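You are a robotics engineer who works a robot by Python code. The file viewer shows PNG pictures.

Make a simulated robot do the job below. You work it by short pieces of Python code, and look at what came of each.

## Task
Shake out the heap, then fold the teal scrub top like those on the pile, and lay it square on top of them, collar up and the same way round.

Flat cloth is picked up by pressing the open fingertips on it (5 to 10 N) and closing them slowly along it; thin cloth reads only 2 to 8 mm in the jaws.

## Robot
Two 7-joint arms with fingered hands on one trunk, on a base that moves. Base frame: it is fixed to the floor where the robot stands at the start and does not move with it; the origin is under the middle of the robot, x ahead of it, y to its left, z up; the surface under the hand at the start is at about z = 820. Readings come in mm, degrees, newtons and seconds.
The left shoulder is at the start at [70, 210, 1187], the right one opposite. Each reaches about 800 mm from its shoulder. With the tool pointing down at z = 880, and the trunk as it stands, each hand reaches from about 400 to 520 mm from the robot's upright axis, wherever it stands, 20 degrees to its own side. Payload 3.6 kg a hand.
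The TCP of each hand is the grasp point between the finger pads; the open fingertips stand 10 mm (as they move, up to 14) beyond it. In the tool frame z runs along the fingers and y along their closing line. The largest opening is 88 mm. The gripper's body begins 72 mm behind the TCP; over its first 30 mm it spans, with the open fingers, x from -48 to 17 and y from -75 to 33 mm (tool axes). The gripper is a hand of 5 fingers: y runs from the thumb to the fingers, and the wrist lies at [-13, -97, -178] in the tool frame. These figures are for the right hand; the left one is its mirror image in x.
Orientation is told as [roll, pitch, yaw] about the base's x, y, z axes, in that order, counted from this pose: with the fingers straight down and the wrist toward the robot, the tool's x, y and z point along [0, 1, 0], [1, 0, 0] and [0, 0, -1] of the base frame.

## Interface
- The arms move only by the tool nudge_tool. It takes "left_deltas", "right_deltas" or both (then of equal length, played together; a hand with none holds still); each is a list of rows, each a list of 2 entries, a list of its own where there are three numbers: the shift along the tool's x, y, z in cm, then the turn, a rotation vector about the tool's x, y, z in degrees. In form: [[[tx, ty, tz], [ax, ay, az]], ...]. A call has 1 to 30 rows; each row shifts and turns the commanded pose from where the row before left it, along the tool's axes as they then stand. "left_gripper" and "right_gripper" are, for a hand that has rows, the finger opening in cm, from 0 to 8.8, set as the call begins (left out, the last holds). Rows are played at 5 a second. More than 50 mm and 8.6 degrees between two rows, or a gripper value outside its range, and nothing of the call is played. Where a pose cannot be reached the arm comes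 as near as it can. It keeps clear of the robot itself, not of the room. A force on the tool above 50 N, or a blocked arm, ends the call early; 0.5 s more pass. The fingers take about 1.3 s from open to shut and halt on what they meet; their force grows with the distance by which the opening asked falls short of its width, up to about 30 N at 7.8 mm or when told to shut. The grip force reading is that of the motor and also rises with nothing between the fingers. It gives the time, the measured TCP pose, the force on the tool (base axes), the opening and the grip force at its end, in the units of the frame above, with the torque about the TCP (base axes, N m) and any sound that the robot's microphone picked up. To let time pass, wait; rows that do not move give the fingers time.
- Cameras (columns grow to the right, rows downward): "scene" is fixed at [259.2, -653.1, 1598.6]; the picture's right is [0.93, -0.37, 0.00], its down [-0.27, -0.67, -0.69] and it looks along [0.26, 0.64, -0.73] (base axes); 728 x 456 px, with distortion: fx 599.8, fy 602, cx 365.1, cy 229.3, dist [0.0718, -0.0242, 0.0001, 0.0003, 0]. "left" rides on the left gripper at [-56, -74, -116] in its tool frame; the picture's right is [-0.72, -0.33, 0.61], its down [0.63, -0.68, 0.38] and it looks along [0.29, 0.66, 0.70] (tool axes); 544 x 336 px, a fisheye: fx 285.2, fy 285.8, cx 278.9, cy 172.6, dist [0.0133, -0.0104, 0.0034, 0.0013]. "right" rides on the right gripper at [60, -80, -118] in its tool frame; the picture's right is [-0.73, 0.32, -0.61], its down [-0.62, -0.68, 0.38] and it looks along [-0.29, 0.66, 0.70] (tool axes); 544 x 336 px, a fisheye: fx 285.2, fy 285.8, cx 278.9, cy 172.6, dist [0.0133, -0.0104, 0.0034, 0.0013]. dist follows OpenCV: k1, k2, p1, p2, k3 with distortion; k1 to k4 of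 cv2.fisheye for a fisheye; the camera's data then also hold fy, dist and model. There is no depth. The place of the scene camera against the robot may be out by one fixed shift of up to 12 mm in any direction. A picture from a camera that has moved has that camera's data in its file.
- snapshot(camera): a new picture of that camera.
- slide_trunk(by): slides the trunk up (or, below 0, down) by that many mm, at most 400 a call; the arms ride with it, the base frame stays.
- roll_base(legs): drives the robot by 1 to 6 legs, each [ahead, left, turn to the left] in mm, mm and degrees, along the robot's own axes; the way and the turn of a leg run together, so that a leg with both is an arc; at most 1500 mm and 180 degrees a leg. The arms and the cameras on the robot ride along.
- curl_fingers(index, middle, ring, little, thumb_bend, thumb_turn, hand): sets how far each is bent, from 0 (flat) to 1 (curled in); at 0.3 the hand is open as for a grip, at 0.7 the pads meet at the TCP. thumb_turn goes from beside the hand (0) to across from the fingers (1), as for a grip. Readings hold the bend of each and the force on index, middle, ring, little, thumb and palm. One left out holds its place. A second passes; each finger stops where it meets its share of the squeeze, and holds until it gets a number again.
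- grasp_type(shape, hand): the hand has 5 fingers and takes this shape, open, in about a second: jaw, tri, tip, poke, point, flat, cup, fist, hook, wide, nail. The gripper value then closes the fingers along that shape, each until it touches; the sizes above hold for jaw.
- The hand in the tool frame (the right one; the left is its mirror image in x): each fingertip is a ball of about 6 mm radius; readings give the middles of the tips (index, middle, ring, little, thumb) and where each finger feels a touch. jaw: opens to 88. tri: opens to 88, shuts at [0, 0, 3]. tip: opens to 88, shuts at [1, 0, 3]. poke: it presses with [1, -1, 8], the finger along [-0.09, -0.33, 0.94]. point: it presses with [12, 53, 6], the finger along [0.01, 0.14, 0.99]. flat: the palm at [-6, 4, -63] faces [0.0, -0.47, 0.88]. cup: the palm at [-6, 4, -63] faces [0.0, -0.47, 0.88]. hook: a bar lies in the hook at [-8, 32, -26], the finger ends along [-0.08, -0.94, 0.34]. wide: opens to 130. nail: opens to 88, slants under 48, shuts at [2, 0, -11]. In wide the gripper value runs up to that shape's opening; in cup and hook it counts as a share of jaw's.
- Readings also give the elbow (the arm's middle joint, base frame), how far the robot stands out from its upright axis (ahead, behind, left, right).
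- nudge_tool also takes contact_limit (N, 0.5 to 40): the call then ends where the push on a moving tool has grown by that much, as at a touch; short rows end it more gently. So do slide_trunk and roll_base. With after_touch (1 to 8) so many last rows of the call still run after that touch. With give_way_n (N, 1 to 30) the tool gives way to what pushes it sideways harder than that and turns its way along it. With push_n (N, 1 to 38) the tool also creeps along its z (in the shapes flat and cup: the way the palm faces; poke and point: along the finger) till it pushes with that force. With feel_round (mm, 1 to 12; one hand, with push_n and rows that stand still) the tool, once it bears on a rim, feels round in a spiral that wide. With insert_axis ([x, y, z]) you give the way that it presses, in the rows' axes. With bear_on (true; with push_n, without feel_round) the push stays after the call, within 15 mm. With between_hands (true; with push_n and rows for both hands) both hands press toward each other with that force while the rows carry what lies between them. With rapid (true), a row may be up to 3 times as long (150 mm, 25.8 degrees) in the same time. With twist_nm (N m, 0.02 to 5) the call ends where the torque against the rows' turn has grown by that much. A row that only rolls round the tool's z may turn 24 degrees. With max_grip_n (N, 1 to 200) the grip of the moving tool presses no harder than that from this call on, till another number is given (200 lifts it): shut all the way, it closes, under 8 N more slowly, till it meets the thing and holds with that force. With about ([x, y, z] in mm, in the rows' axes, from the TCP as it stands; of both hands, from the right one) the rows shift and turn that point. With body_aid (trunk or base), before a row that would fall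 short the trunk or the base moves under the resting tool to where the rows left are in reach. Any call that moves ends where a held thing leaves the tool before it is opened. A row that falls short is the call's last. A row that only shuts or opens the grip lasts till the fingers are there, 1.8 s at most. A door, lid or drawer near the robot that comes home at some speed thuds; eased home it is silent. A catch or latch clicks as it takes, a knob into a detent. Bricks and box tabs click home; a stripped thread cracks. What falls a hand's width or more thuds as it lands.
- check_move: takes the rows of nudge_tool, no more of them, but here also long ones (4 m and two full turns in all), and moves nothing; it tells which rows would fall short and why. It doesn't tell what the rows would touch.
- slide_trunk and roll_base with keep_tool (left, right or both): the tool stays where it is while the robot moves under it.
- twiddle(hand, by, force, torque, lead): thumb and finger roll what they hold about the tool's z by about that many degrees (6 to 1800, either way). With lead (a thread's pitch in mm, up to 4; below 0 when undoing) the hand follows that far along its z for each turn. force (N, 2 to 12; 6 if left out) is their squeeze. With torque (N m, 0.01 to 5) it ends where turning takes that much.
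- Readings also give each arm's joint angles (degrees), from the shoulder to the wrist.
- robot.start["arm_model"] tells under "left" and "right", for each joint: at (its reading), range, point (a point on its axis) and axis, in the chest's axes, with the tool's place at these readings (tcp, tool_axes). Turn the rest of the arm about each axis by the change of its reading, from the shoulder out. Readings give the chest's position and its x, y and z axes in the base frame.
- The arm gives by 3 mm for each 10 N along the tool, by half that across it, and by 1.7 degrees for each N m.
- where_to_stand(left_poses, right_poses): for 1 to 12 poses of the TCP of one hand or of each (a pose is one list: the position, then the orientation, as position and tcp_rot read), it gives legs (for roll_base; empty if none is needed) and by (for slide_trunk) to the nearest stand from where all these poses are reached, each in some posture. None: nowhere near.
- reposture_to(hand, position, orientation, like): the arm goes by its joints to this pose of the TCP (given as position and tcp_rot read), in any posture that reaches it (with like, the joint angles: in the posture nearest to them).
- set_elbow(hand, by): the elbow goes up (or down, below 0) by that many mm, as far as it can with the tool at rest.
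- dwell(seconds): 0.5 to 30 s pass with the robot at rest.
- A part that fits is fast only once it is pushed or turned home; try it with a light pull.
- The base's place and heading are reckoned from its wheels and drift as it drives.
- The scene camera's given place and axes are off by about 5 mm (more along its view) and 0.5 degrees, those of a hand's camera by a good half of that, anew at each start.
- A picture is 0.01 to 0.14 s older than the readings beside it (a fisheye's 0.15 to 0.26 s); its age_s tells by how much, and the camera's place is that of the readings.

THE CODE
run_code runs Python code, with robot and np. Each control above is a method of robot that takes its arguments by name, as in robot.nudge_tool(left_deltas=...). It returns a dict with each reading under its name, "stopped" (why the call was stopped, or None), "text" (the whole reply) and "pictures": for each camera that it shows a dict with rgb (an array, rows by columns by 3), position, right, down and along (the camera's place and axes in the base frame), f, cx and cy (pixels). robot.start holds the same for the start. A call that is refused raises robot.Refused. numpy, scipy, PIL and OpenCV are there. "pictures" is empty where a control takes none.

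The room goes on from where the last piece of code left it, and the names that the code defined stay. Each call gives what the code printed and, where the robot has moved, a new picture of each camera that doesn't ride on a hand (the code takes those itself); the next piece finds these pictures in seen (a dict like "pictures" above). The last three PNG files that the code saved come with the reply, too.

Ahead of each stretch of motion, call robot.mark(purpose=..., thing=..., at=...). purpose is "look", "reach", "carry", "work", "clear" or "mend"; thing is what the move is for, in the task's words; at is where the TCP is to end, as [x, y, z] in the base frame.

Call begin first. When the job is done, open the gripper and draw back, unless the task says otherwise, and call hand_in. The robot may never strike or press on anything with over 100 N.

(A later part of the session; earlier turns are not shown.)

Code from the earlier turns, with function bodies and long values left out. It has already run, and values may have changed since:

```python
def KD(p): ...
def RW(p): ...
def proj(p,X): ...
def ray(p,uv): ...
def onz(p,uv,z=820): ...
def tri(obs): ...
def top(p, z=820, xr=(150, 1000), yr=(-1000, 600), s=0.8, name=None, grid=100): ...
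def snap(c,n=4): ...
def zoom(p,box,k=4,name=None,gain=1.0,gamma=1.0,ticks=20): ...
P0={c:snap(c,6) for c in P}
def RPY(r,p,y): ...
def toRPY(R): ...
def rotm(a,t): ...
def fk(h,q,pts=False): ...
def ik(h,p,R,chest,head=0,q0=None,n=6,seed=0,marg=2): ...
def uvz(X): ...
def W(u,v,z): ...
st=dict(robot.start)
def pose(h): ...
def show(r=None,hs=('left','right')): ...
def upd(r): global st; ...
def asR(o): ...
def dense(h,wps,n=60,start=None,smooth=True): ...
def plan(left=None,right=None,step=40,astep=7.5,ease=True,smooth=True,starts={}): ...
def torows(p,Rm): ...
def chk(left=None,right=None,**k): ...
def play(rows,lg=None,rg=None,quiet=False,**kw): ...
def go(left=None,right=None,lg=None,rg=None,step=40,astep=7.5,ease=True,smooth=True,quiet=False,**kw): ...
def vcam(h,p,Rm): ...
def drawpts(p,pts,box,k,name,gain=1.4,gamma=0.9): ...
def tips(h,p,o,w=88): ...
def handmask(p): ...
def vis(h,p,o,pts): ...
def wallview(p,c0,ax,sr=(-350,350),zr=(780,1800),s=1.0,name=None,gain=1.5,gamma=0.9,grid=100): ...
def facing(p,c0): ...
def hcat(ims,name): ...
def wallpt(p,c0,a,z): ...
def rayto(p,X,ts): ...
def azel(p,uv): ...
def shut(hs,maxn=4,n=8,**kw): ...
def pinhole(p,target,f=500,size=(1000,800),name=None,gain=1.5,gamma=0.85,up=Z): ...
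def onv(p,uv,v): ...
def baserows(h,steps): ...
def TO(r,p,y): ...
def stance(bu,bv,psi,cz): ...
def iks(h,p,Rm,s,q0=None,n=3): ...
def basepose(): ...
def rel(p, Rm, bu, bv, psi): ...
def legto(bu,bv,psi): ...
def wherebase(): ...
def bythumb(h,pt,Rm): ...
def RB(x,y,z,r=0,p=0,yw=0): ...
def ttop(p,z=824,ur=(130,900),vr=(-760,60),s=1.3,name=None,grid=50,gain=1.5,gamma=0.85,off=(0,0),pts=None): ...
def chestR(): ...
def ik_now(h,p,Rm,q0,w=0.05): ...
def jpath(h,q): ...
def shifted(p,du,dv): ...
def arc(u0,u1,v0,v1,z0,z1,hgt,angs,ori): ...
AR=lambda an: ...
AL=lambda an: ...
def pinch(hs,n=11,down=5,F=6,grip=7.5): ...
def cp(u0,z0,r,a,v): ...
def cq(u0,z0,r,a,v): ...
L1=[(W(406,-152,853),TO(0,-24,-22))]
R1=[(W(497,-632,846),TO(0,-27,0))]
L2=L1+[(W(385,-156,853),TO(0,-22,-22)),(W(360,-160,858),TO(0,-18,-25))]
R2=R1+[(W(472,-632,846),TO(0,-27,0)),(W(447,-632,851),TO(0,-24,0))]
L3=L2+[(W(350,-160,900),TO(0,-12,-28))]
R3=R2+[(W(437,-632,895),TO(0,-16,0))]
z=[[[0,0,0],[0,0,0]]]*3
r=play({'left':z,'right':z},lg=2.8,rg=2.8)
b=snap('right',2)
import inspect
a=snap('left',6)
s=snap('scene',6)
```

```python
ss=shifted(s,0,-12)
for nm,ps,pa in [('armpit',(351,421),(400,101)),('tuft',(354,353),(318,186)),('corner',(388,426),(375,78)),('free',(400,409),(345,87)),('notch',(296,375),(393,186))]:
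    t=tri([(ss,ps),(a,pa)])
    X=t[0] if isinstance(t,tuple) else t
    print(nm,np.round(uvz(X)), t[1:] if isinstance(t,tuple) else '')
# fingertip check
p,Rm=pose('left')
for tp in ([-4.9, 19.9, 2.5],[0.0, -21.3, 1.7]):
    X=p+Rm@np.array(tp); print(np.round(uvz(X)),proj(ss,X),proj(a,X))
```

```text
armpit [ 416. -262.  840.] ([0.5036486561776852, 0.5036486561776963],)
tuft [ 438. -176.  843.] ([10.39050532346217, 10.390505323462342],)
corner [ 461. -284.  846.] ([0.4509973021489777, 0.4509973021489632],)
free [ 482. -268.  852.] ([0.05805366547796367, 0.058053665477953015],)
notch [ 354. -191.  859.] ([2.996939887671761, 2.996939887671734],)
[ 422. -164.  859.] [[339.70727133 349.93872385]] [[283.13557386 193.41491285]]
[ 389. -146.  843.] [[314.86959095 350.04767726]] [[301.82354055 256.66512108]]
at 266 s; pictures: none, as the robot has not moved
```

```python
print({k:v for k,v in robot.start.items() if 'stand' in k})
for h in ('left','right'):
    print(h,[ (j['range']) for j in robot.start['arm_model'][h]['joints']] if 'joints' in robot.start['arm_model'][h] else robot.start['arm_model'][h].keys())
s0=stance(65,-260,-45,1318)
print(type(s0))
o=iks('left',W(568,-645,835),TO(0,-5,-25),s0); print(o)
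o=iks('right',W(320,-648,835),TO(0,-5,-10),s0); print(o)
print('castor',uvz(onz(P0['scene'] if isinstance(P0,dict) and 'scene' in P0 else s,(104,146),0)))
print(st.keys())
```

```text
{'stands out': [630.0, 270.0, 300.0, 560.0]}
left dict_keys(['at', 'range', 'point', 'axis', 'slides', 'tcp', 'tool_axes'])
right dict_keys(['at', 'range', 'point', 'axis', 'slides', 'tcp', 'tool_axes'])
<class 'tuple'>
e0 q[42, 3, -56, 48, -5, -57, 74] el[412, -316, 1100] wr[518, 57, -314]
e0 q[11, 30, -42, 97, 24, -44, 7] el[-79, -603, 1052] wr[370, -169, -314]
castor [[-2.25274416e+02  1.58395398e+03  2.27373675e-13]]
dict_keys(['stopped', 'text', 't', 'left_position', 'left_tcp_rot', 'left_ft_force', 'left_wrist_torque', 'left_gripper_width', 'left_gripper_force', 'left_shape', 'left_bend', 'left_finger forces', 'left_fingertips', 'left_joint angles', 'left_elbow', 'right_position', 'right_tcp_rot', 'right_ft_force', 'right_wrist_torque', 'right_gripper_width', 'right_gripper_force', 'right_shape', 'right_bend', 'right_finger forces', 'right_fingertips', 'right_joint angles', 'right_elbow', 'trunk travel left (down, up)', 'robot x, y, heading', 'stands out', 'chest position', 'chest axes', 'pictures', 'arm_model', "right joints allow a turn about the tool's z of", 'left_mean force', 'right_mean force', 'left hand out of reach, approached as far as the arm can', "left joints allow a turn about the tool's z of", 'cut short', 'stopped in row 6 (left hand)', 'left_still pressing with', 'stopped in row 5 (right hand)', 'stopped in row 5 (left hand)'])
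at 266 s; pictures: none, as the robot has not moved
```

```python
for h in ('left','right'): print(h,robot.start['arm_model'][h]['range'])
ql=np.array(st['left_joint angles']); qr=np.array(st['right_joint angles'])
print('--- hem')
for (bu,bv,ps,cz) in [(65,-270,-35,1318),(65,-270,-35,1250),(65,-260,-45,1250),(65,-300,-30,1250)]:
    s0=stance(bu,bv,ps,cz); print((bu,bv,ps,cz))
    for yw in (-20,-40):
        print('  L',yw,iks('left',W(568,-645,833),TO(0,-5,yw),s0,q0=ql))
    print('  R',iks('right',W(320,-648,833),TO(0,-5,-10),s0,q0=qr))
print('--- collar pinch')
for (bu,bv,ps,cz) in [(65,200,-45,1318),(65,260,-45,1318),(65,200,-35,1318),(65,260,-35,1318),(65,260,-45,1250)]:
    s0=stance(bu,bv,ps,cz); print((bu,bv,ps,cz))
    print('  L',iks('left',W(555,-70,833),TO(0,0,-90),s0,q0=ql))
    for yw in (-60,-85):
        print('  R',yw,iks('right',W(335,-58,833),TO(0,0,yw),s0,q0=qr))
```

```text
left [[-66.0, 170.0], [-23.0, 147.0], [-147.0, 147.0], [2.0, 144.0], [-164.0, 164.0], [-81.0, 81.0], [-172.0, 172.0]]
right [[-66.0, 170.0], [-23.0, 147.0], [-147.0, 147.0], [2.0, 144.0], [-164.0, 164.0], [-81.0, 81.0], [-172.0, 172.0]]
--- hem
(65, -270, -35, 1318)
  L -20 e1 q[50, -21, -42, 11, -24, -42, 76] el[358, -370, 1155] wr[515, -35, -316]
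  L -40 e0 q[51, -4, -77, 35, 13, -39, 63] el[410, -313, 1130] wr[517, 4, -316]
  R e0 q[8, 44, -48, 105, 14, -39, 33] el[-69, -674, 1090] wr[330, -222, -316]
(65, -270, -35, 1250)
  L -20 e0 q[61, -2, -90, 49, 22, -63, 87] el[438, -321, 1102] wr[516, -36, -248]
  L -40 e0 q[57, 5, -82, 57, 20, -52, 66] el[455, -285, 1085] wr[517, 4, -248]
  R e0 q[17, 53, -55, 117, 18, -47, 41] el[-69, -714, 1063] wr[330, -222, -248]
(65, -260, -45, 1250)
  L -20 e0 q[67, 12, -101, 62, 30, -66, 100] el[486, -330, 1125] wr[521, 48, -248]
  L -40 e0 q[58, 19, -85, 69, 21, -56, 76] el[496, -286, 1095] wr[515, 86, -248]
  R e0 q[28, 43, -62, 109, 25, -48, 30] el[-80, -679, 1044] wr[370, -169, -248]
(65, -300, -30, 1250)
  L -20 e0 q[60, -3, -91, 53, 21, -64, 86] el[437, -320, 1098] wr[496, -54, -248]
  L -40 e0 q[56, 4, -83, 60, 20, -52, 64] el[450, -285, 1081] wr[500, -15, -248]
  R e0 q[7, 54, -48, 123, 10, -50, 47] el[-61, -742, 1059] wr[294, -224, -248]
--- collar pinch
(65, 200, -45, 1318)
  L e0 q[74, 32, -128, 74, 72, -5, 18] el[547, 222, 1228] wr[478, 233, -307]
  R -60 e0 q[-11, -9, -35, 98, -42, -70, 52] el[-12, 72, 1019] wr[276, 21, -307]
  R -85 e0 q[-11, -20, -30, 89, -58, -78, 72] el[31, 109, 1036] wr[291, 61, -307]
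(65, 260, -45, 1318)
  L e0 q[77, 18, -138, 60, -12, 5, 116] el[519, 214, 1231] wr[520, 191, -307]
  R -60 e0 q[-5, -4, -31, 97, -33, -69, 49] el[-8, 92, 1013] wr[319, -21, -307]
  R -85 e0 q[-5, -17, -25, 90, -51, -76, 67] el[39, 135, 1028] wr[333, 19, -307]
(65, 200, -35, 1318)
  L e0 q[77, 14, -137, 62, -21, 6, 119] el[511, 214, 1228] wr[511, 146, -307]
  R -60 e0 q[-15, -8, -28, 104, -43, -70, 54] el[-13, 66, 1020] wr[276, -27, -307]
  R -85 e0 q[-14, -20, -23, 97, -58, -78, 73] el[31, 108, 1035] wr[297, 10, -307]
(65, 260, -35, 1318)
  L e0 q[70, 5, -128, 42, -36, 17, 130] el[475, 235, 1195] wr[545, 97, -307]
  R -60 e0 q[-10, -2, -23, 104, -33, -71, 51] el[-10, 82, 1012] wr[310, -76, -307]
  R -85 e0 q[-9, -16, -16, 97, -52, -76, 67] el[39, 138, 1026] wr[332, -40, -307]
(65, 260, -45, 1250)
  L e0 q[91, 20, -145, 74, -34, 2, 145] el[534, 217, 1231] wr[520, 191, -239]
  R -60 e0 q[-8, -13, -26, 109, -37, -76, 35] el[12, 132, 953] wr[319, -21, -239]
  R -85 e0 q[90, -3, -139, 101, 60, -76, 160] el[207, -125, 1230] wr[333, 19, -239]
at 266 s; pictures: none, as the robot has not moved
```

```python
S1=(65,-272,-36)
pl,Rl=rel(W(550,-615,930),TO(0,-8,-68),*S1); pr,Rr=rel(W(327,-615,930),TO(0,-8,-60),*S1)
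print(np.round(uvz(pl)),np.round(toRPY(Rl)),np.round(uvz(pr)),np.round(toRPY(Rr)))
print(legto(*S1), wherebase())
s0=stance(*S1,1318)
print(iks('left',W(552,-628,831),TO(0,0,-68),s0,q0=ql)); print(iks('right',W(325,-628,831),TO(0,0,-60),s0,q0=qr))
LA=[(W(400,-154,890),TO(0,-22,-22))]; RA=[(W(492,-630,885),TO(0,-24,0))]
chk(left=LA+[(pl,Rl)],right=RA+[(pr,Rr)])
```

```text
[ 649. -379.  930.] [  0.  -8. -41.] [ 466. -506.  930.] [  0.  -8. -33.]
[-23.7, 101.6, -34.8] ([55.0, -374.0], -1.2)
e0 q[51, 6, -76, 45, 46, -33, 15] el[444, -280, 1129] wr[528, 60, -309]
e0 q[-9, 0, -19, 104, -28, -68, 46] el[-14, -464, 1011] wr[326, -107, -309]
11 rows: every row is in reach
left fingertips at the last pose, as now bent (base frame): [[604.0, -480.0, 930.0], [613.0, -468.0, 929.0], [623.0, -459.0, 933.0], [631.0, -449.0, 943.0], [576.0, -450.0, 925.0]]
right fingertips at the last pose, as now bent (base frame): [[413.0, -572.0, 930.0], [406.0, -584.0, 930.0], [397.0, -596.0, 932.0], [391.0, -606.0, 943.0], [377.0, -554.0, 925.0]]
at 266 s; pictures: scene
```

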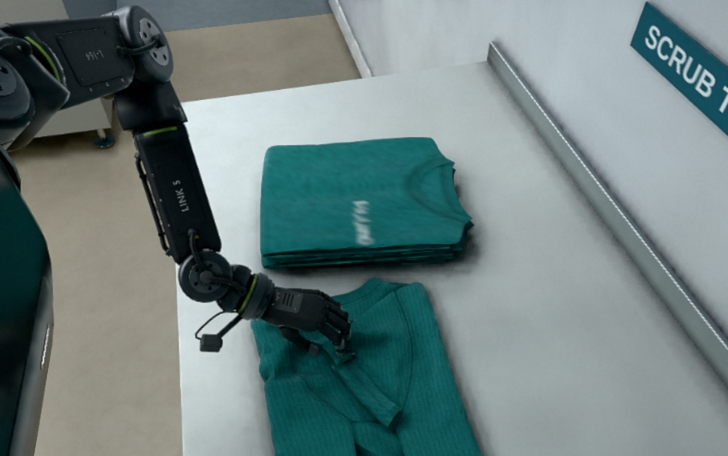

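```python
LA=[(W(403,-154,895),TO(0,-21,-22))]; RA=[(W(493,-630,888),TO(0,-23,-2))]
robot.mark(purpose="clear", thing="teal scrub top: let go of the far side", at=[float(x) for x in LA[-1][0]])
r=go(left=LA,right=RA,step=16)
s=snap('scene',2); a=snap('left',2); b=snap('right',2)
hcat([zoom(a,(140,60,460,336),k=2,gain=1.4,gamma=0.8),zoom(b,(80,60,400,336),k=2,gain=1.4,gamma=0.8)],'hands.png')
```

```text
t 267.7 stopped None base [4.6, -378.3, -8.9] chest [1.5, -378.7, 1319.4]
  left [378.5, -207.0, 894.7] uvz [ 403. -154.  895.] [-0.1, -21.2, -29.5] F [0.4, -1.3, -0.2] w 27.8 g 0.0 ff [0.0, 0.0, 0.1, 0.0, 0.0, 0.1] 
     q [46.3, 72.7, -114.3, 123.6, -51.0, -46.0, 116.1] el [221.0, 88.0, 1230.0]
  right [403.9, -690.4, 888.1] uvz [ 493. -630.  888.] [-0.1, -23.4, -9.3] F [-0.9, -1.0, -0.1] w 28.8 g 0.0 ff [0.0, 0.0, 0.0, 0.1, 0.0, 0.1] 
     q [-4.7, 50.5, -38.6, 113.2, -27.4, -43.3, 79.4] el [7.0, -821.0, 1109.0]
  >> left joints allow a turn about the tool's z of: [40.0, -50.0] | right joints allow a turn about the tool's z of: [80.0, -270.0]
at 268 s; pictures: scene, hands.png
```

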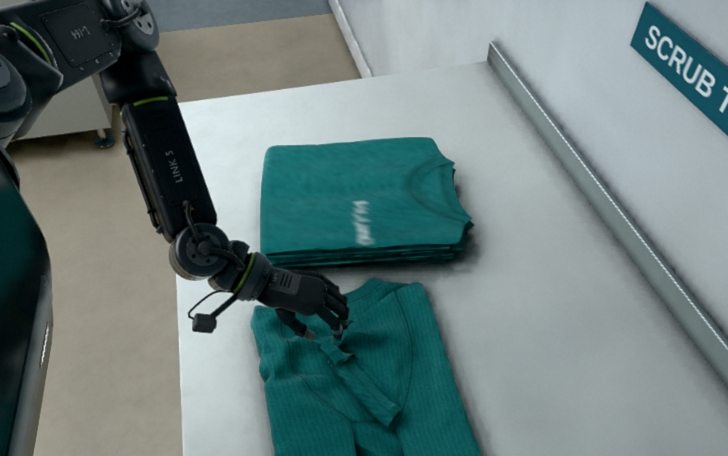

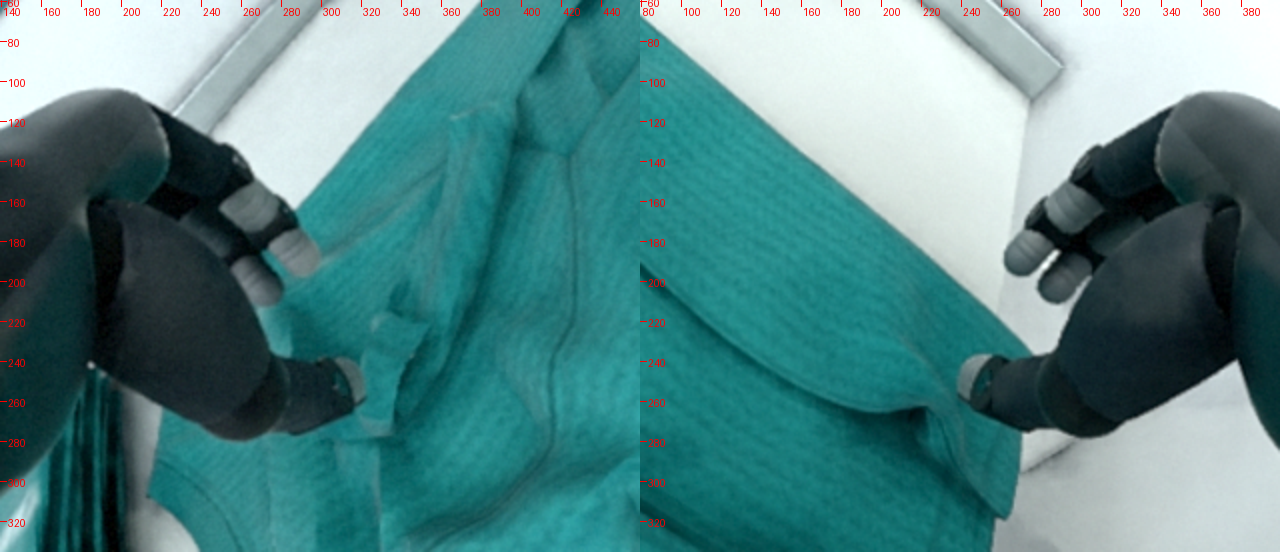

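```python
robot.mark(purpose="reach", thing="teal scrub top: hem corners", at=[float(x) for x in W(325,-628,831)])
r=go(left=[(W(500,-235,930),TO(0,-15,-27)),(pl,Rl)],right=[(W(484,-575,920),TO(0,-17,-12)),(pr,Rr)],lg=4.0,rg=4.0)
s=snap('scene',4); a=snap('left',3); b=snap('right',3)
ttop(shifted(s,0,-12),z=830,ur=(200,800),vr=(-400,100),s=1.6,name='top.png')
hcat([zoom(a,(0,0,544,336),k=1,gain=1.4,gamma=0.8,ticks=50),zoom(b,(0,0,544,336),k=1,gain=1.4,gamma=0.8,ticks=50)],'hands.png')
```

```text
t 270.3 stopped None base [4.6, -378.3, -8.9] chest [2.8, -379.0, 1318.6]
  left [591.9, -463.2, 929.0] uvz [ 649. -380.  929.] [0.0, -7.9, -40.9] F [0.6, -1.3, 0.4] w 38.8 g 0.0 ff [0.0, 0.0, 0.0, 0.0, 0.0, 0.1] 
     q [81.9, 17.7, -122.0, 77.7, 31.4, -25.2, 77.8] el [403.0, -159.0, 1261.0]
  right [394.4, -564.9, 930.7] uvz [ 467. -507.  931.] [-0.1, -7.9, -33.0] F [-0.5, 0.0, -0.5] w 39.6 g 0.1 ff [0.0, 0.0, 0.0, 0.0, 0.0, 0.1] 
     q [-8.9, 1.6, -26.3, 120.9, -35.6, -80.8, 45.3] el [15.0, -590.0, 1011.0]
  >> left joints allow a turn about the tool's z of: [30.0, -110.0] | right joints allow a turn about the tool's z of: [10.0, -300.0]
at 270 s; pictures: scene, top.png, hands.png
```

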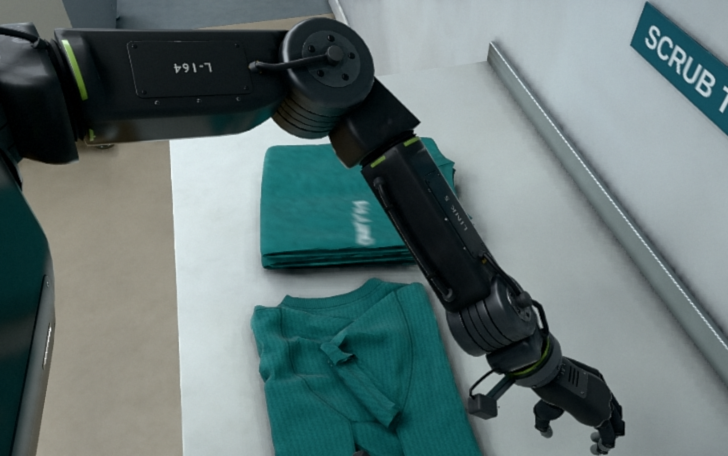

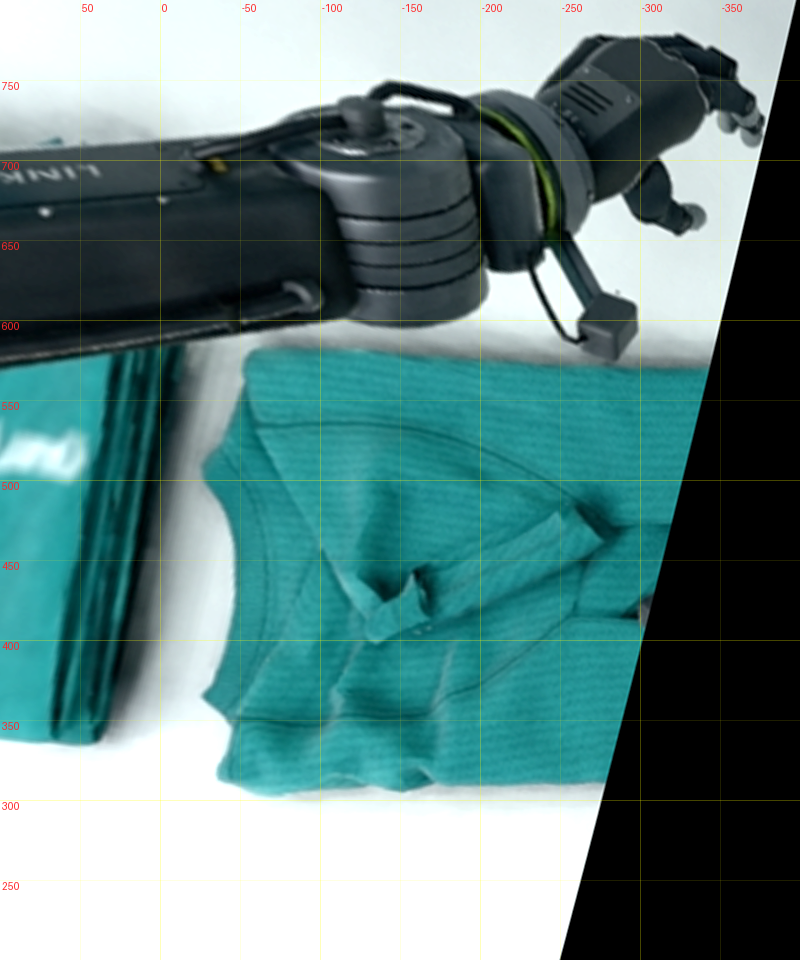

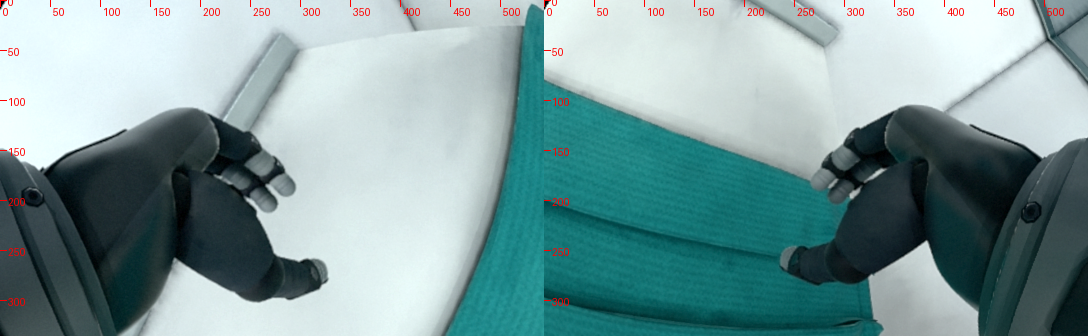

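```python
i1=ttop(a,z=828,ur=(350,750),vr=(-740,-400),s=1.7,grid=25)
i2=ttop(b,z=828,ur=(350,750),vr=(-740,-400),s=1.7,grid=25)
hcat([i1,i2],'top.png')
hcat([zoom(a,(440,0,544,120),k=5,gain=1.4,gamma=0.85,ticks=10),zoom(b,(230,150,380,336),k=4,gain=1.6,gamma=0.8,ticks=10)],'hands.png')
```

```text
at 270 s; pictures: top.png, hands.png
```

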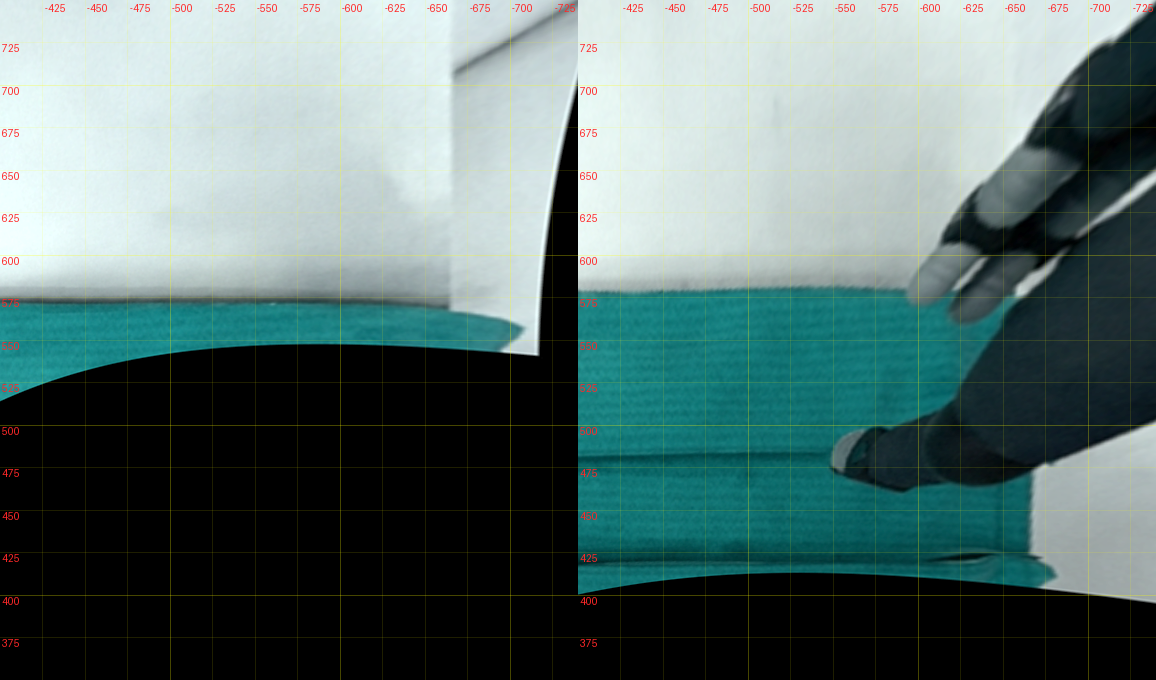

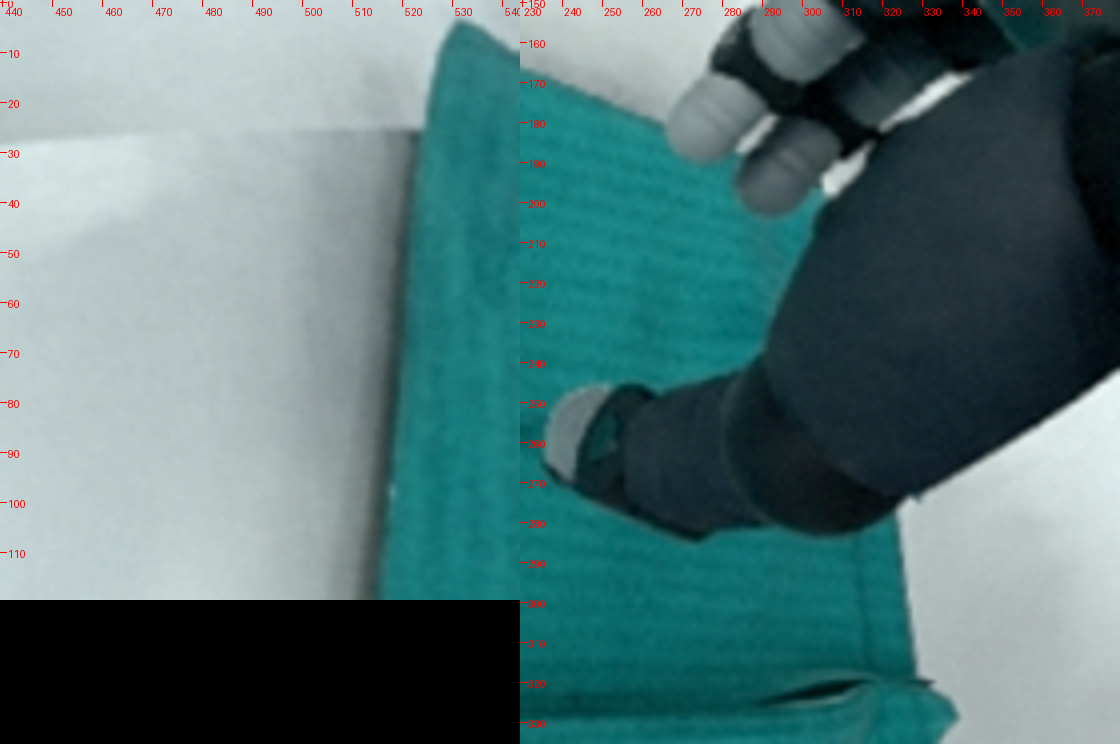

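```python
leg=legto(*S1); print(leg)
r=robot.roll_base(legs=[leg]); upd(r); show(); print(wherebase())
s=snap('scene',4); a=snap('left',3); b=snap('right',3)
i1=ttop(a,z=830,ur=(250,700),vr=(-780,-480),s=1.8,grid=25)
i2=ttop(b,z=830,ur=(150,600),vr=(-780,-480),s=1.8,grid=25)
hcat([i1,i2],'top.png')
hcat([zoom(a,(0,0,544,336),k=1,gain=1.4,gamma=0.8,ticks=50),zoom(b,(0,0,544,336),k=1,gain=1.4,gamma=0.8,ticks=50)],'hands.png')
```

```text
[-23.7, 101.6, -34.8]
t 272.4 stopped None base [25.8, -271.5, -43.0] chest [25.1, -281.0, 1318.6]
  left [467.1, -679.8, 927.9] uvz [ 554. -611.  928.] [0.1, -7.9, -74.8] F [-0.1, -1.6, 0.4] w 38.8 g 0.1 ff [0.0, 0.1, 0.0, 0.0, 0.0, 0.1] 
     q [81.8, 17.7, -122.0, 77.6, 31.1, -25.2, 77.9] el [480.0, -321.0, 1261.0]
  right [246.4, -653.8, 930.4] uvz [ 332. -615.  930.] [0.0, -7.9, -66.9] F [0.4, 0.7, -0.3] w 39.6 g 0.0 ff [0.0, 0.1, 0.0, 0.0, 0.0, 0.0] 
     q [-8.9, 1.7, -26.4, 120.9, -35.6, -80.7, 45.4] el [-82.0, -462.0, 1011.0]
([62.0, -266.0], -35.3)
at 272 s; pictures: scene, top.png, hands.png
```

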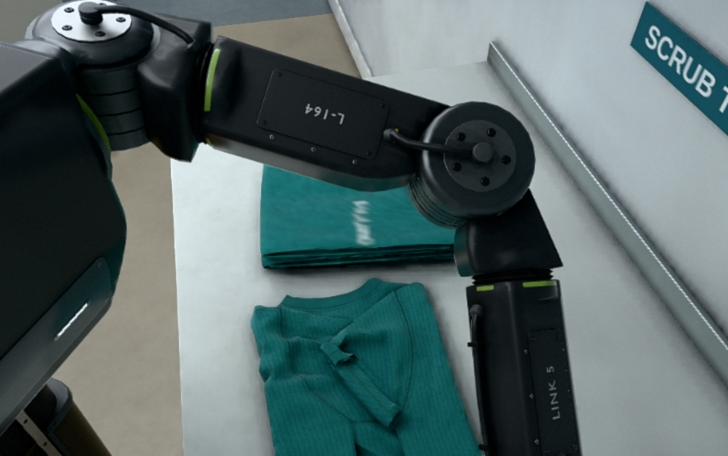

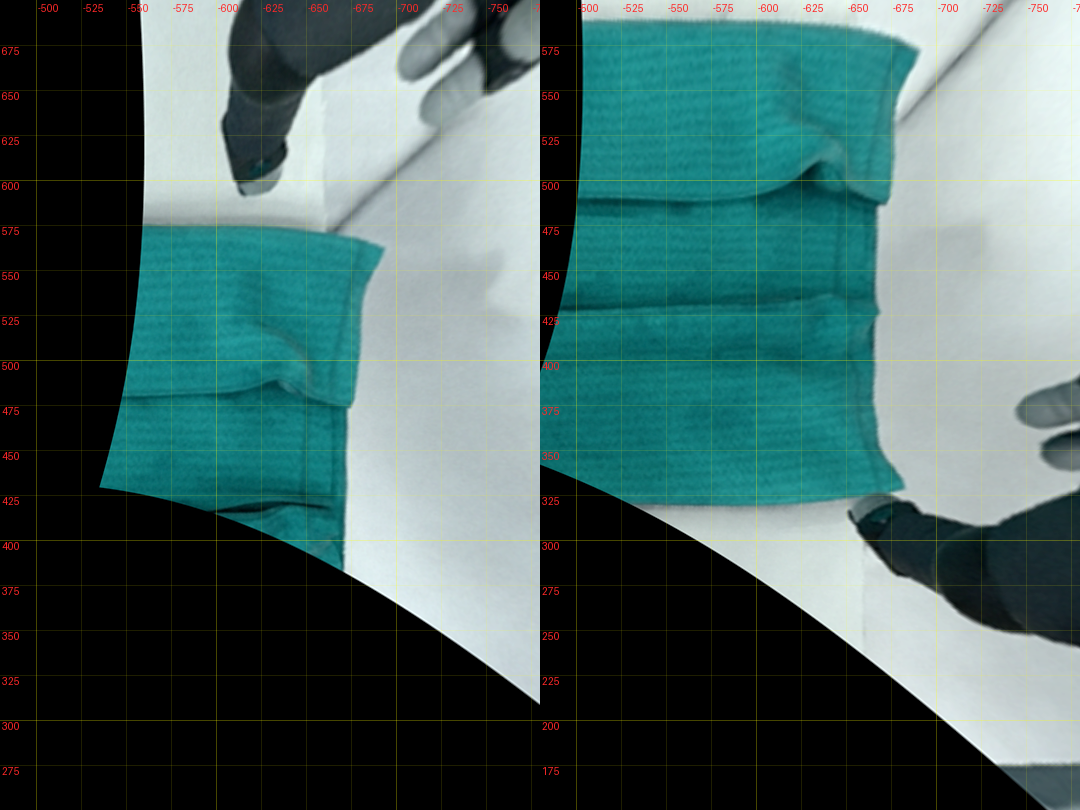

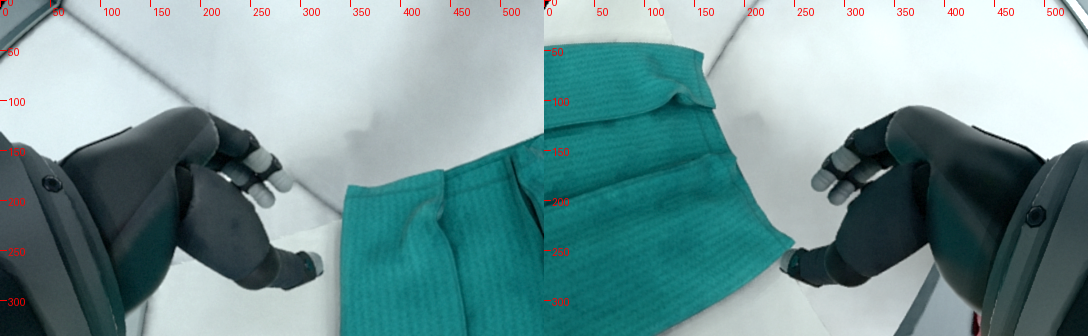

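```python
import dis
for nm,pa,pb in [('far corner',(347,185),(157,52)),('flap corner',(443,170),(171,108)),('near flap',(513,153),(192,156))]:
    t=tri([(a,pa),(b,pb)]); print(nm,np.round(uvz(t[0])),np.round(t[1],1))
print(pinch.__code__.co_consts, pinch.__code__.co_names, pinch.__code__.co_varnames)
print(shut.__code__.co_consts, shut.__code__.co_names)
LP=[(W(557,-630,865),TO(0,-2,-70)),(W(558,-634,846),TO(0,0,-70))]
RP=[(W(335,-629,865),TO(0,-3,-61)),(W(335,-633,846),TO(0,0,-62))]
chk(left=LP+[(W(558,-634,828),TO(0,0,-70))],right=RP+[(W(335,-633,828),TO(0,0,-62))],step=25)
```

```text
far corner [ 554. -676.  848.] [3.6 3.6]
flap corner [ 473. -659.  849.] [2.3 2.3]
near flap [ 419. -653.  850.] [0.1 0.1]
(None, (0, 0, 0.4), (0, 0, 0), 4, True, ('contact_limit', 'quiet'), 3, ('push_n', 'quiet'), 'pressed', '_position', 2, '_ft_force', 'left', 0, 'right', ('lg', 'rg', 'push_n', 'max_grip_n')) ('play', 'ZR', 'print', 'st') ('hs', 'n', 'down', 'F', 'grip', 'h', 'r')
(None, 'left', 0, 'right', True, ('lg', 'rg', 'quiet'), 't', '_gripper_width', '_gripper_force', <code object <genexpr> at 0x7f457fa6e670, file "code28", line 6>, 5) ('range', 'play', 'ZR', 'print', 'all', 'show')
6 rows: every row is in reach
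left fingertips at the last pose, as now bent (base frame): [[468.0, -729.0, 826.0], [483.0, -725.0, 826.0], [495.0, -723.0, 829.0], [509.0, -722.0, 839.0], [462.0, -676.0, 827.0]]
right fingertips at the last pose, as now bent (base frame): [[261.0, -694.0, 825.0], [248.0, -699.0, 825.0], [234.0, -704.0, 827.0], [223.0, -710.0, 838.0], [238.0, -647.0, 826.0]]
at 272 s; pictures: scene
```

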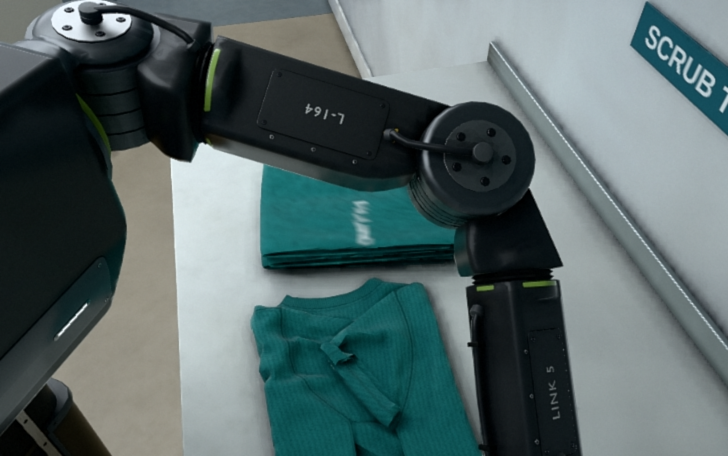

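```python
LP=[(W(555,-629,872),TO(0,-2,-70)),(W(556,-633,848),TO(0,0,-70))]
RP=[(W(335,-628,872),TO(0,-3,-61)),(W(335,-632,848),TO(0,0,-62))]
r=go(left=LP,right=RP,step=25,lg=3.6,rg=3.6)
a=snap('left',3); b=snap('right',3)
hcat([zoom(a,(180,100,460,336),k=2,gain=1.4,gamma=0.8),zoom(b,(80,100,360,336),k=2,gain=1.4,gamma=0.8)],'hands.png')
i1=ttop(a,z=820,ur=(450,650),vr=(-720,-560),s=3,grid=25)
i2=ttop(b,z=820,ur=(230,430),vr=(-720,-560),s=3,grid=25)
hcat([i1,i2],'top.png')
for h in ('left','right'):
    p,Rm=pose(h); print(h,[np.round(uvz(p+Rm@np.array(t))).tolist() for t in st[h+'_fingertips']])
```

```text
t 274.0 stopped None base [25.7, -271.5, -43.0] chest [24.8, -280.8, 1318.9]
  left [466.2, -701.9, 848.0] uvz [ 556. -633.  848.] [0.1, 0.0, -77.9] F [-0.7, -1.1, 0.8] w 36.2 g 0.1 ff [0.1, 0.0, 0.0, 0.0, 0.1, 0.0] 
     q [74.4, 0.3, -134.8, 46.3, 84.6, -11.8, 33.9] el [417.0, -383.0, 1217.0]
  right [246.6, -670.3, 847.9] uvz [ 334. -631.  848.] [0.1, -0.1, -69.7] F [0.0, 0.8, -0.3] w 37.0 g 0.0 ff [0.0, 0.0, 0.1, 0.0, 0.1, 0.0] 
     q [-6.5, 1.2, -20.9, 105.2, -28.9, -73.5, 49.6] el [-72.0, -472.0, 1011.0]
  >> left joints allow a turn about the tool's z of: [0.0, 0.0] | right joints allow a turn about the tool's z of: [20.0, -260.0]
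left [[560.0, -657.0, 845.0], [574.0, -652.0, 845.0], [586.0, -649.0, 848.0], [598.0, -645.0, 858.0], [548.0, -611.0, 846.0]]
right [[350.0, -651.0, 846.0], [337.0, -657.0, 845.0], [324.0, -664.0, 847.0], [315.0, -671.0, 858.0], [323.0, -610.0, 846.0]]
at 274 s; pictures: scene, hands.png, top.png
```

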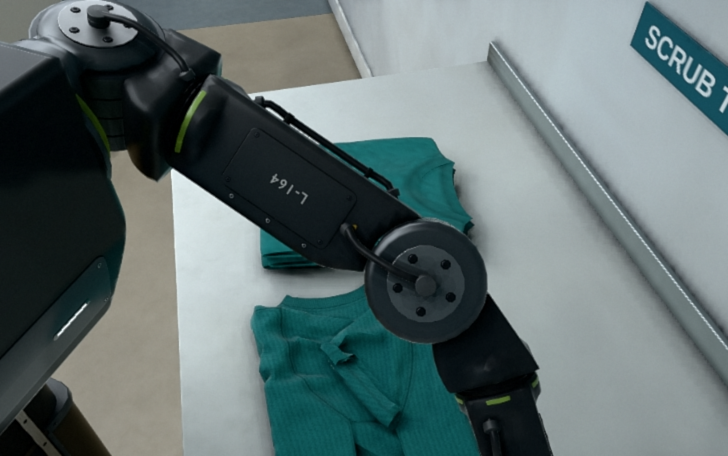

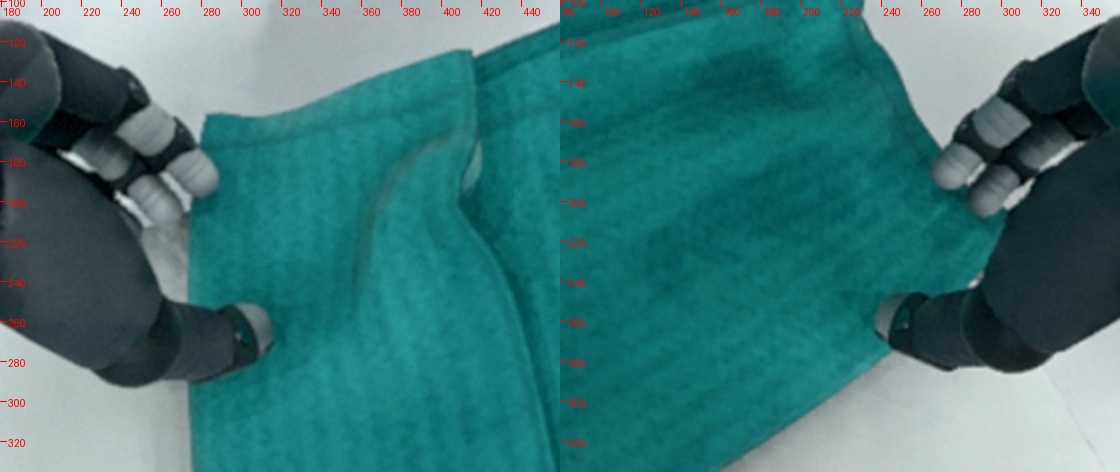

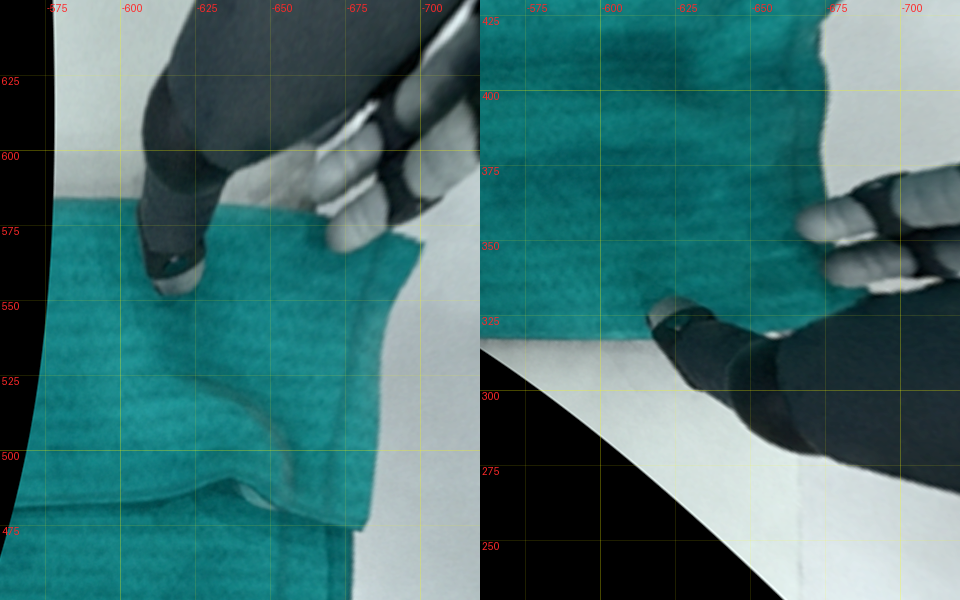

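```python
r=go(left=[(W(550,-633,845),TO(0,0,-70))],right=[(W(335,-632,845),TO(0,0,-62))],quiet=True)
r=pinch(['left','right'])
a=snap('left',3); b=snap('right',3)
hcat([zoom(a,(180,100,460,336),k=2,gain=1.4,gamma=0.8),zoom(b,(80,100,360,336),k=2,gain=1.4,gamma=0.8)],'hands.png')
```

```text
pressed [(833.9, [-0.9, -0.8, 6.0]), (833.3, [-0.2, -1.1, 4.1])]
t 280.6 stopped None base [25.7, -271.5, -43.0] chest [23.7, -279.3, 1318.5]
  left [460.0, -700.4, 834.3] uvz [ 550. -632.  834.] [0.0, 0.0, -77.8] F [-1.3, 0.8, 5.7] w 0.0 g 7.8 ff [0.1, 0.0, 0.0, 0.0, 0.0, 0.1] 
     q [69.7, 0.8, -127.4, 43.1, 80.7, -14.3, 29.8] el [411.0, -377.0, 1195.0]
  right [247.6, -672.0, 834.0] uvz [ 335. -633.  834.] [-0.2, -0.1, -69.7] F [0.8, -0.4, 5.3] w 0.0 g 7.4 ff [0.0, 0.0, 0.0, 0.0, 0.0, 0.1] 
     q [-5.9, 1.1, -20.7, 101.9, -29.1, -71.3, 50.6] el [-69.0, -474.0, 1011.0]
  >> left joints allow a turn about the tool's z of: [0.0, 0.0] | right joints allow a turn about the tool's z of: [20.0, -260.0]
at 281 s; pictures: scene, hands.png
```

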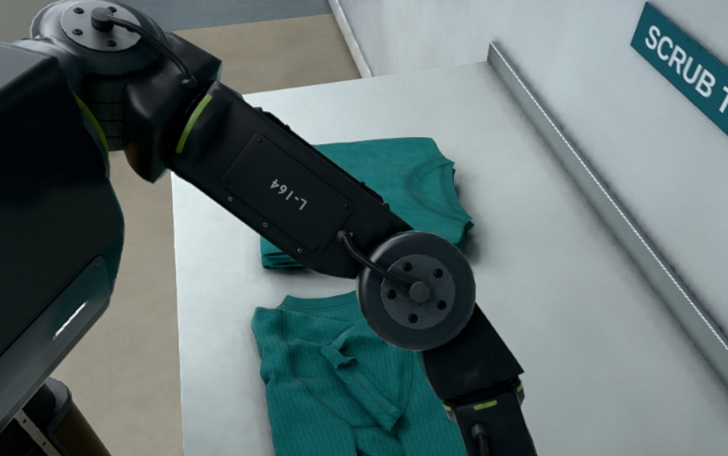

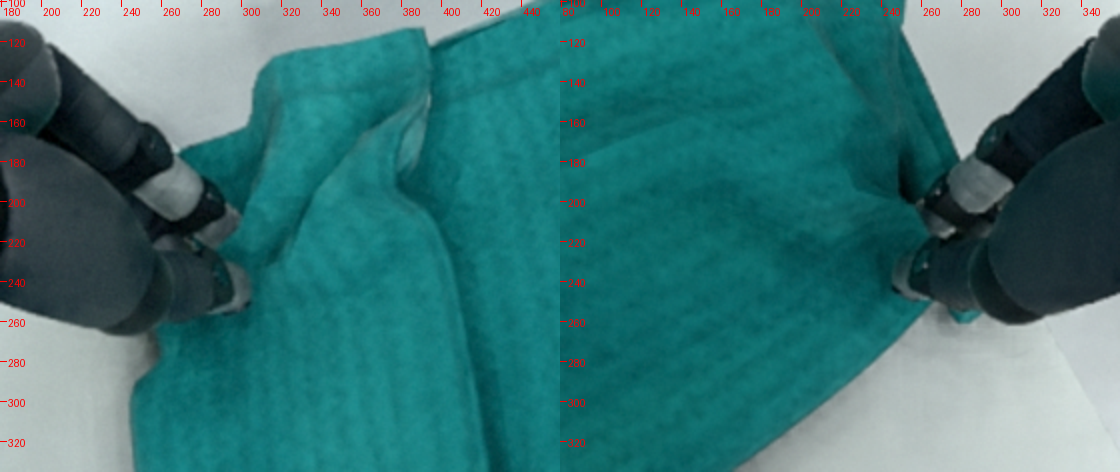

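```python
L1=[(W(551,-618,870),TO(0,-3,-70)),(W(552,-575,930),TO(0,-12,-70)),(W(553,-522,980),TO(0,-20,-70))]
for yw,pt in [(-45,-22),(-35,-20),(-28,-18)]:
    R1=[(W(334,-618,870),TO(0,-4,-60)),(W(333,-575,930),TO(0,-14,(yw-58)/2)),(W(333,-522,980),TO(0,pt,yw))]
    print(yw,pt); chk(left=L1,right=R1,step=30)
    print(iks('right',*R1[-1],stance(62,-266,-35.3,1318),q0=np.array(st['right_joint angles'])))
```

```text
-45 -22
8 rows: every row is in reach
left fingertips at the last pose, as now bent (base frame): [[473.0, -596.0, 975.0], [488.0, -593.0, 975.0], [500.0, -585.0, 977.0], [511.0, -581.0, 988.0], [477.0, -583.0, 971.0]]
right fingertips at the last pose, as now bent (base frame): [[267.0, -562.0, 975.0], [256.0, -572.0, 975.0], [241.0, -575.0, 977.0], [229.0, -581.0, 986.0], [256.0, -555.0, 969.0]]
e0 q[-24, -3, -37, 130, -53, -63, 39] el[-67, -390, 1029] wr[213, -38, -209]
-35 -20
8 rows: every row is in reach
left fingertips at the last pose, as now bent (base frame): [[472.0, -596.0, 975.0], [488.0, -593.0, 975.0], [500.0, -585.0, 977.0], [511.0, -581.0, 988.0], [477.0, -583.0, 971.0]]
right fingertips at the last pose, as now bent (base frame): [[267.0, -561.0, 974.0], [258.0, -572.0, 975.0], [244.0, -578.0, 977.0], [233.0, -586.0, 986.0], [254.0, -555.0, 970.0]]
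e0 q[-22, 2, -34, 133, -38, -62, 29] el[-76, -417, 1025] wr[217, -66, -204]
-28 -18
8 rows: every row is in reach
left fingertips at the last pose, as now bent (base frame): [[473.0, -596.0, 975.0], [488.0, -593.0, 975.0], [500.0, -585.0, 977.0], [511.0, -581.0, 988.0], [477.0, -583.0, 971.0]]
right fingertips at the last pose, as now bent (base frame): [[266.0, -560.0, 974.0], [259.0, -572.0, 975.0], [246.0, -580.0, 977.0], [237.0, -589.0, 987.0], [253.0, -556.0, 970.0]]
e0 q[-20, 5, -32, 135, -27, -63, 22] el[-78, -437, 1022] wr[225, -84, -199]
at 281 s; pictures: scene
```

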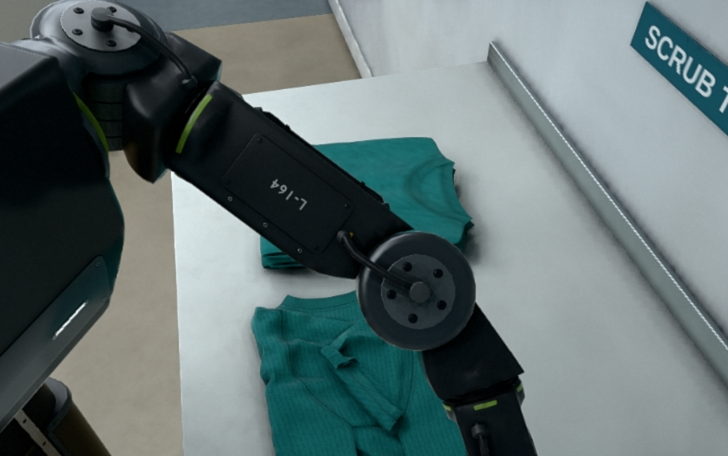

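```python
robot.mark(purpose="work", thing="teal scrub top: fold the hem up to the shoulders", at=[float(x) for x in W(335,-105,880)])
r=go(left=[(W(551,-622,862),TO(0,-3,-70)),(W(552,-603,895),TO(0,-8,-70))],right=[(W(334,-622,862),TO(0,-3,-61)),(W(333,-603,895),TO(0,-9,-57))],step=18)
a=snap('left',3); b=snap('right',3)
zoom(a,(100,0,544,336),k=2,gain=1.5,gamma=0.8).save('l.png'); zoom(b,(0,0,444,336),k=2,gain=1.5,gamma=0.8).save('r.png')
```

```text
t 282.2 stopped None base [25.7, -271.5, -43.0] chest [24.9, -280.3, 1318.7]
  left [466.5, -671.8, 892.7] uvz [ 552. -603.  893.] [-0.1, -7.9, -77.2] F [-0.9, -0.2, 0.0] w 0.0 g 7.2 ff [0.0, 0.1, 0.1, 0.1, 0.0, 0.0] 
     q [69.6, 20.4, -108.8, 72.8, 32.5, -24.6, 60.1] el [474.0, -299.0, 1206.0]
  right [249.5, -642.4, 892.3] uvz [ 333. -603.  892.] [0.1, -8.8, -64.7] F [-0.1, -0.9, -0.1] w 0.0 g 6.8 ff [0.1, 0.0, 0.0, 0.1, 0.1, 0.0] 
     q [-11.6, 2.2, -27.2, 115.1, -37.6, -72.4, 49.3] el [-95.0, -454.0, 1013.0]
  >> left joints allow a turn about the tool's z of: [20.0, -110.0] | right joints allow a turn about the tool's z of: [20.0, -300.0]
at 282 s; pictures: scene, l.png, r.png
```

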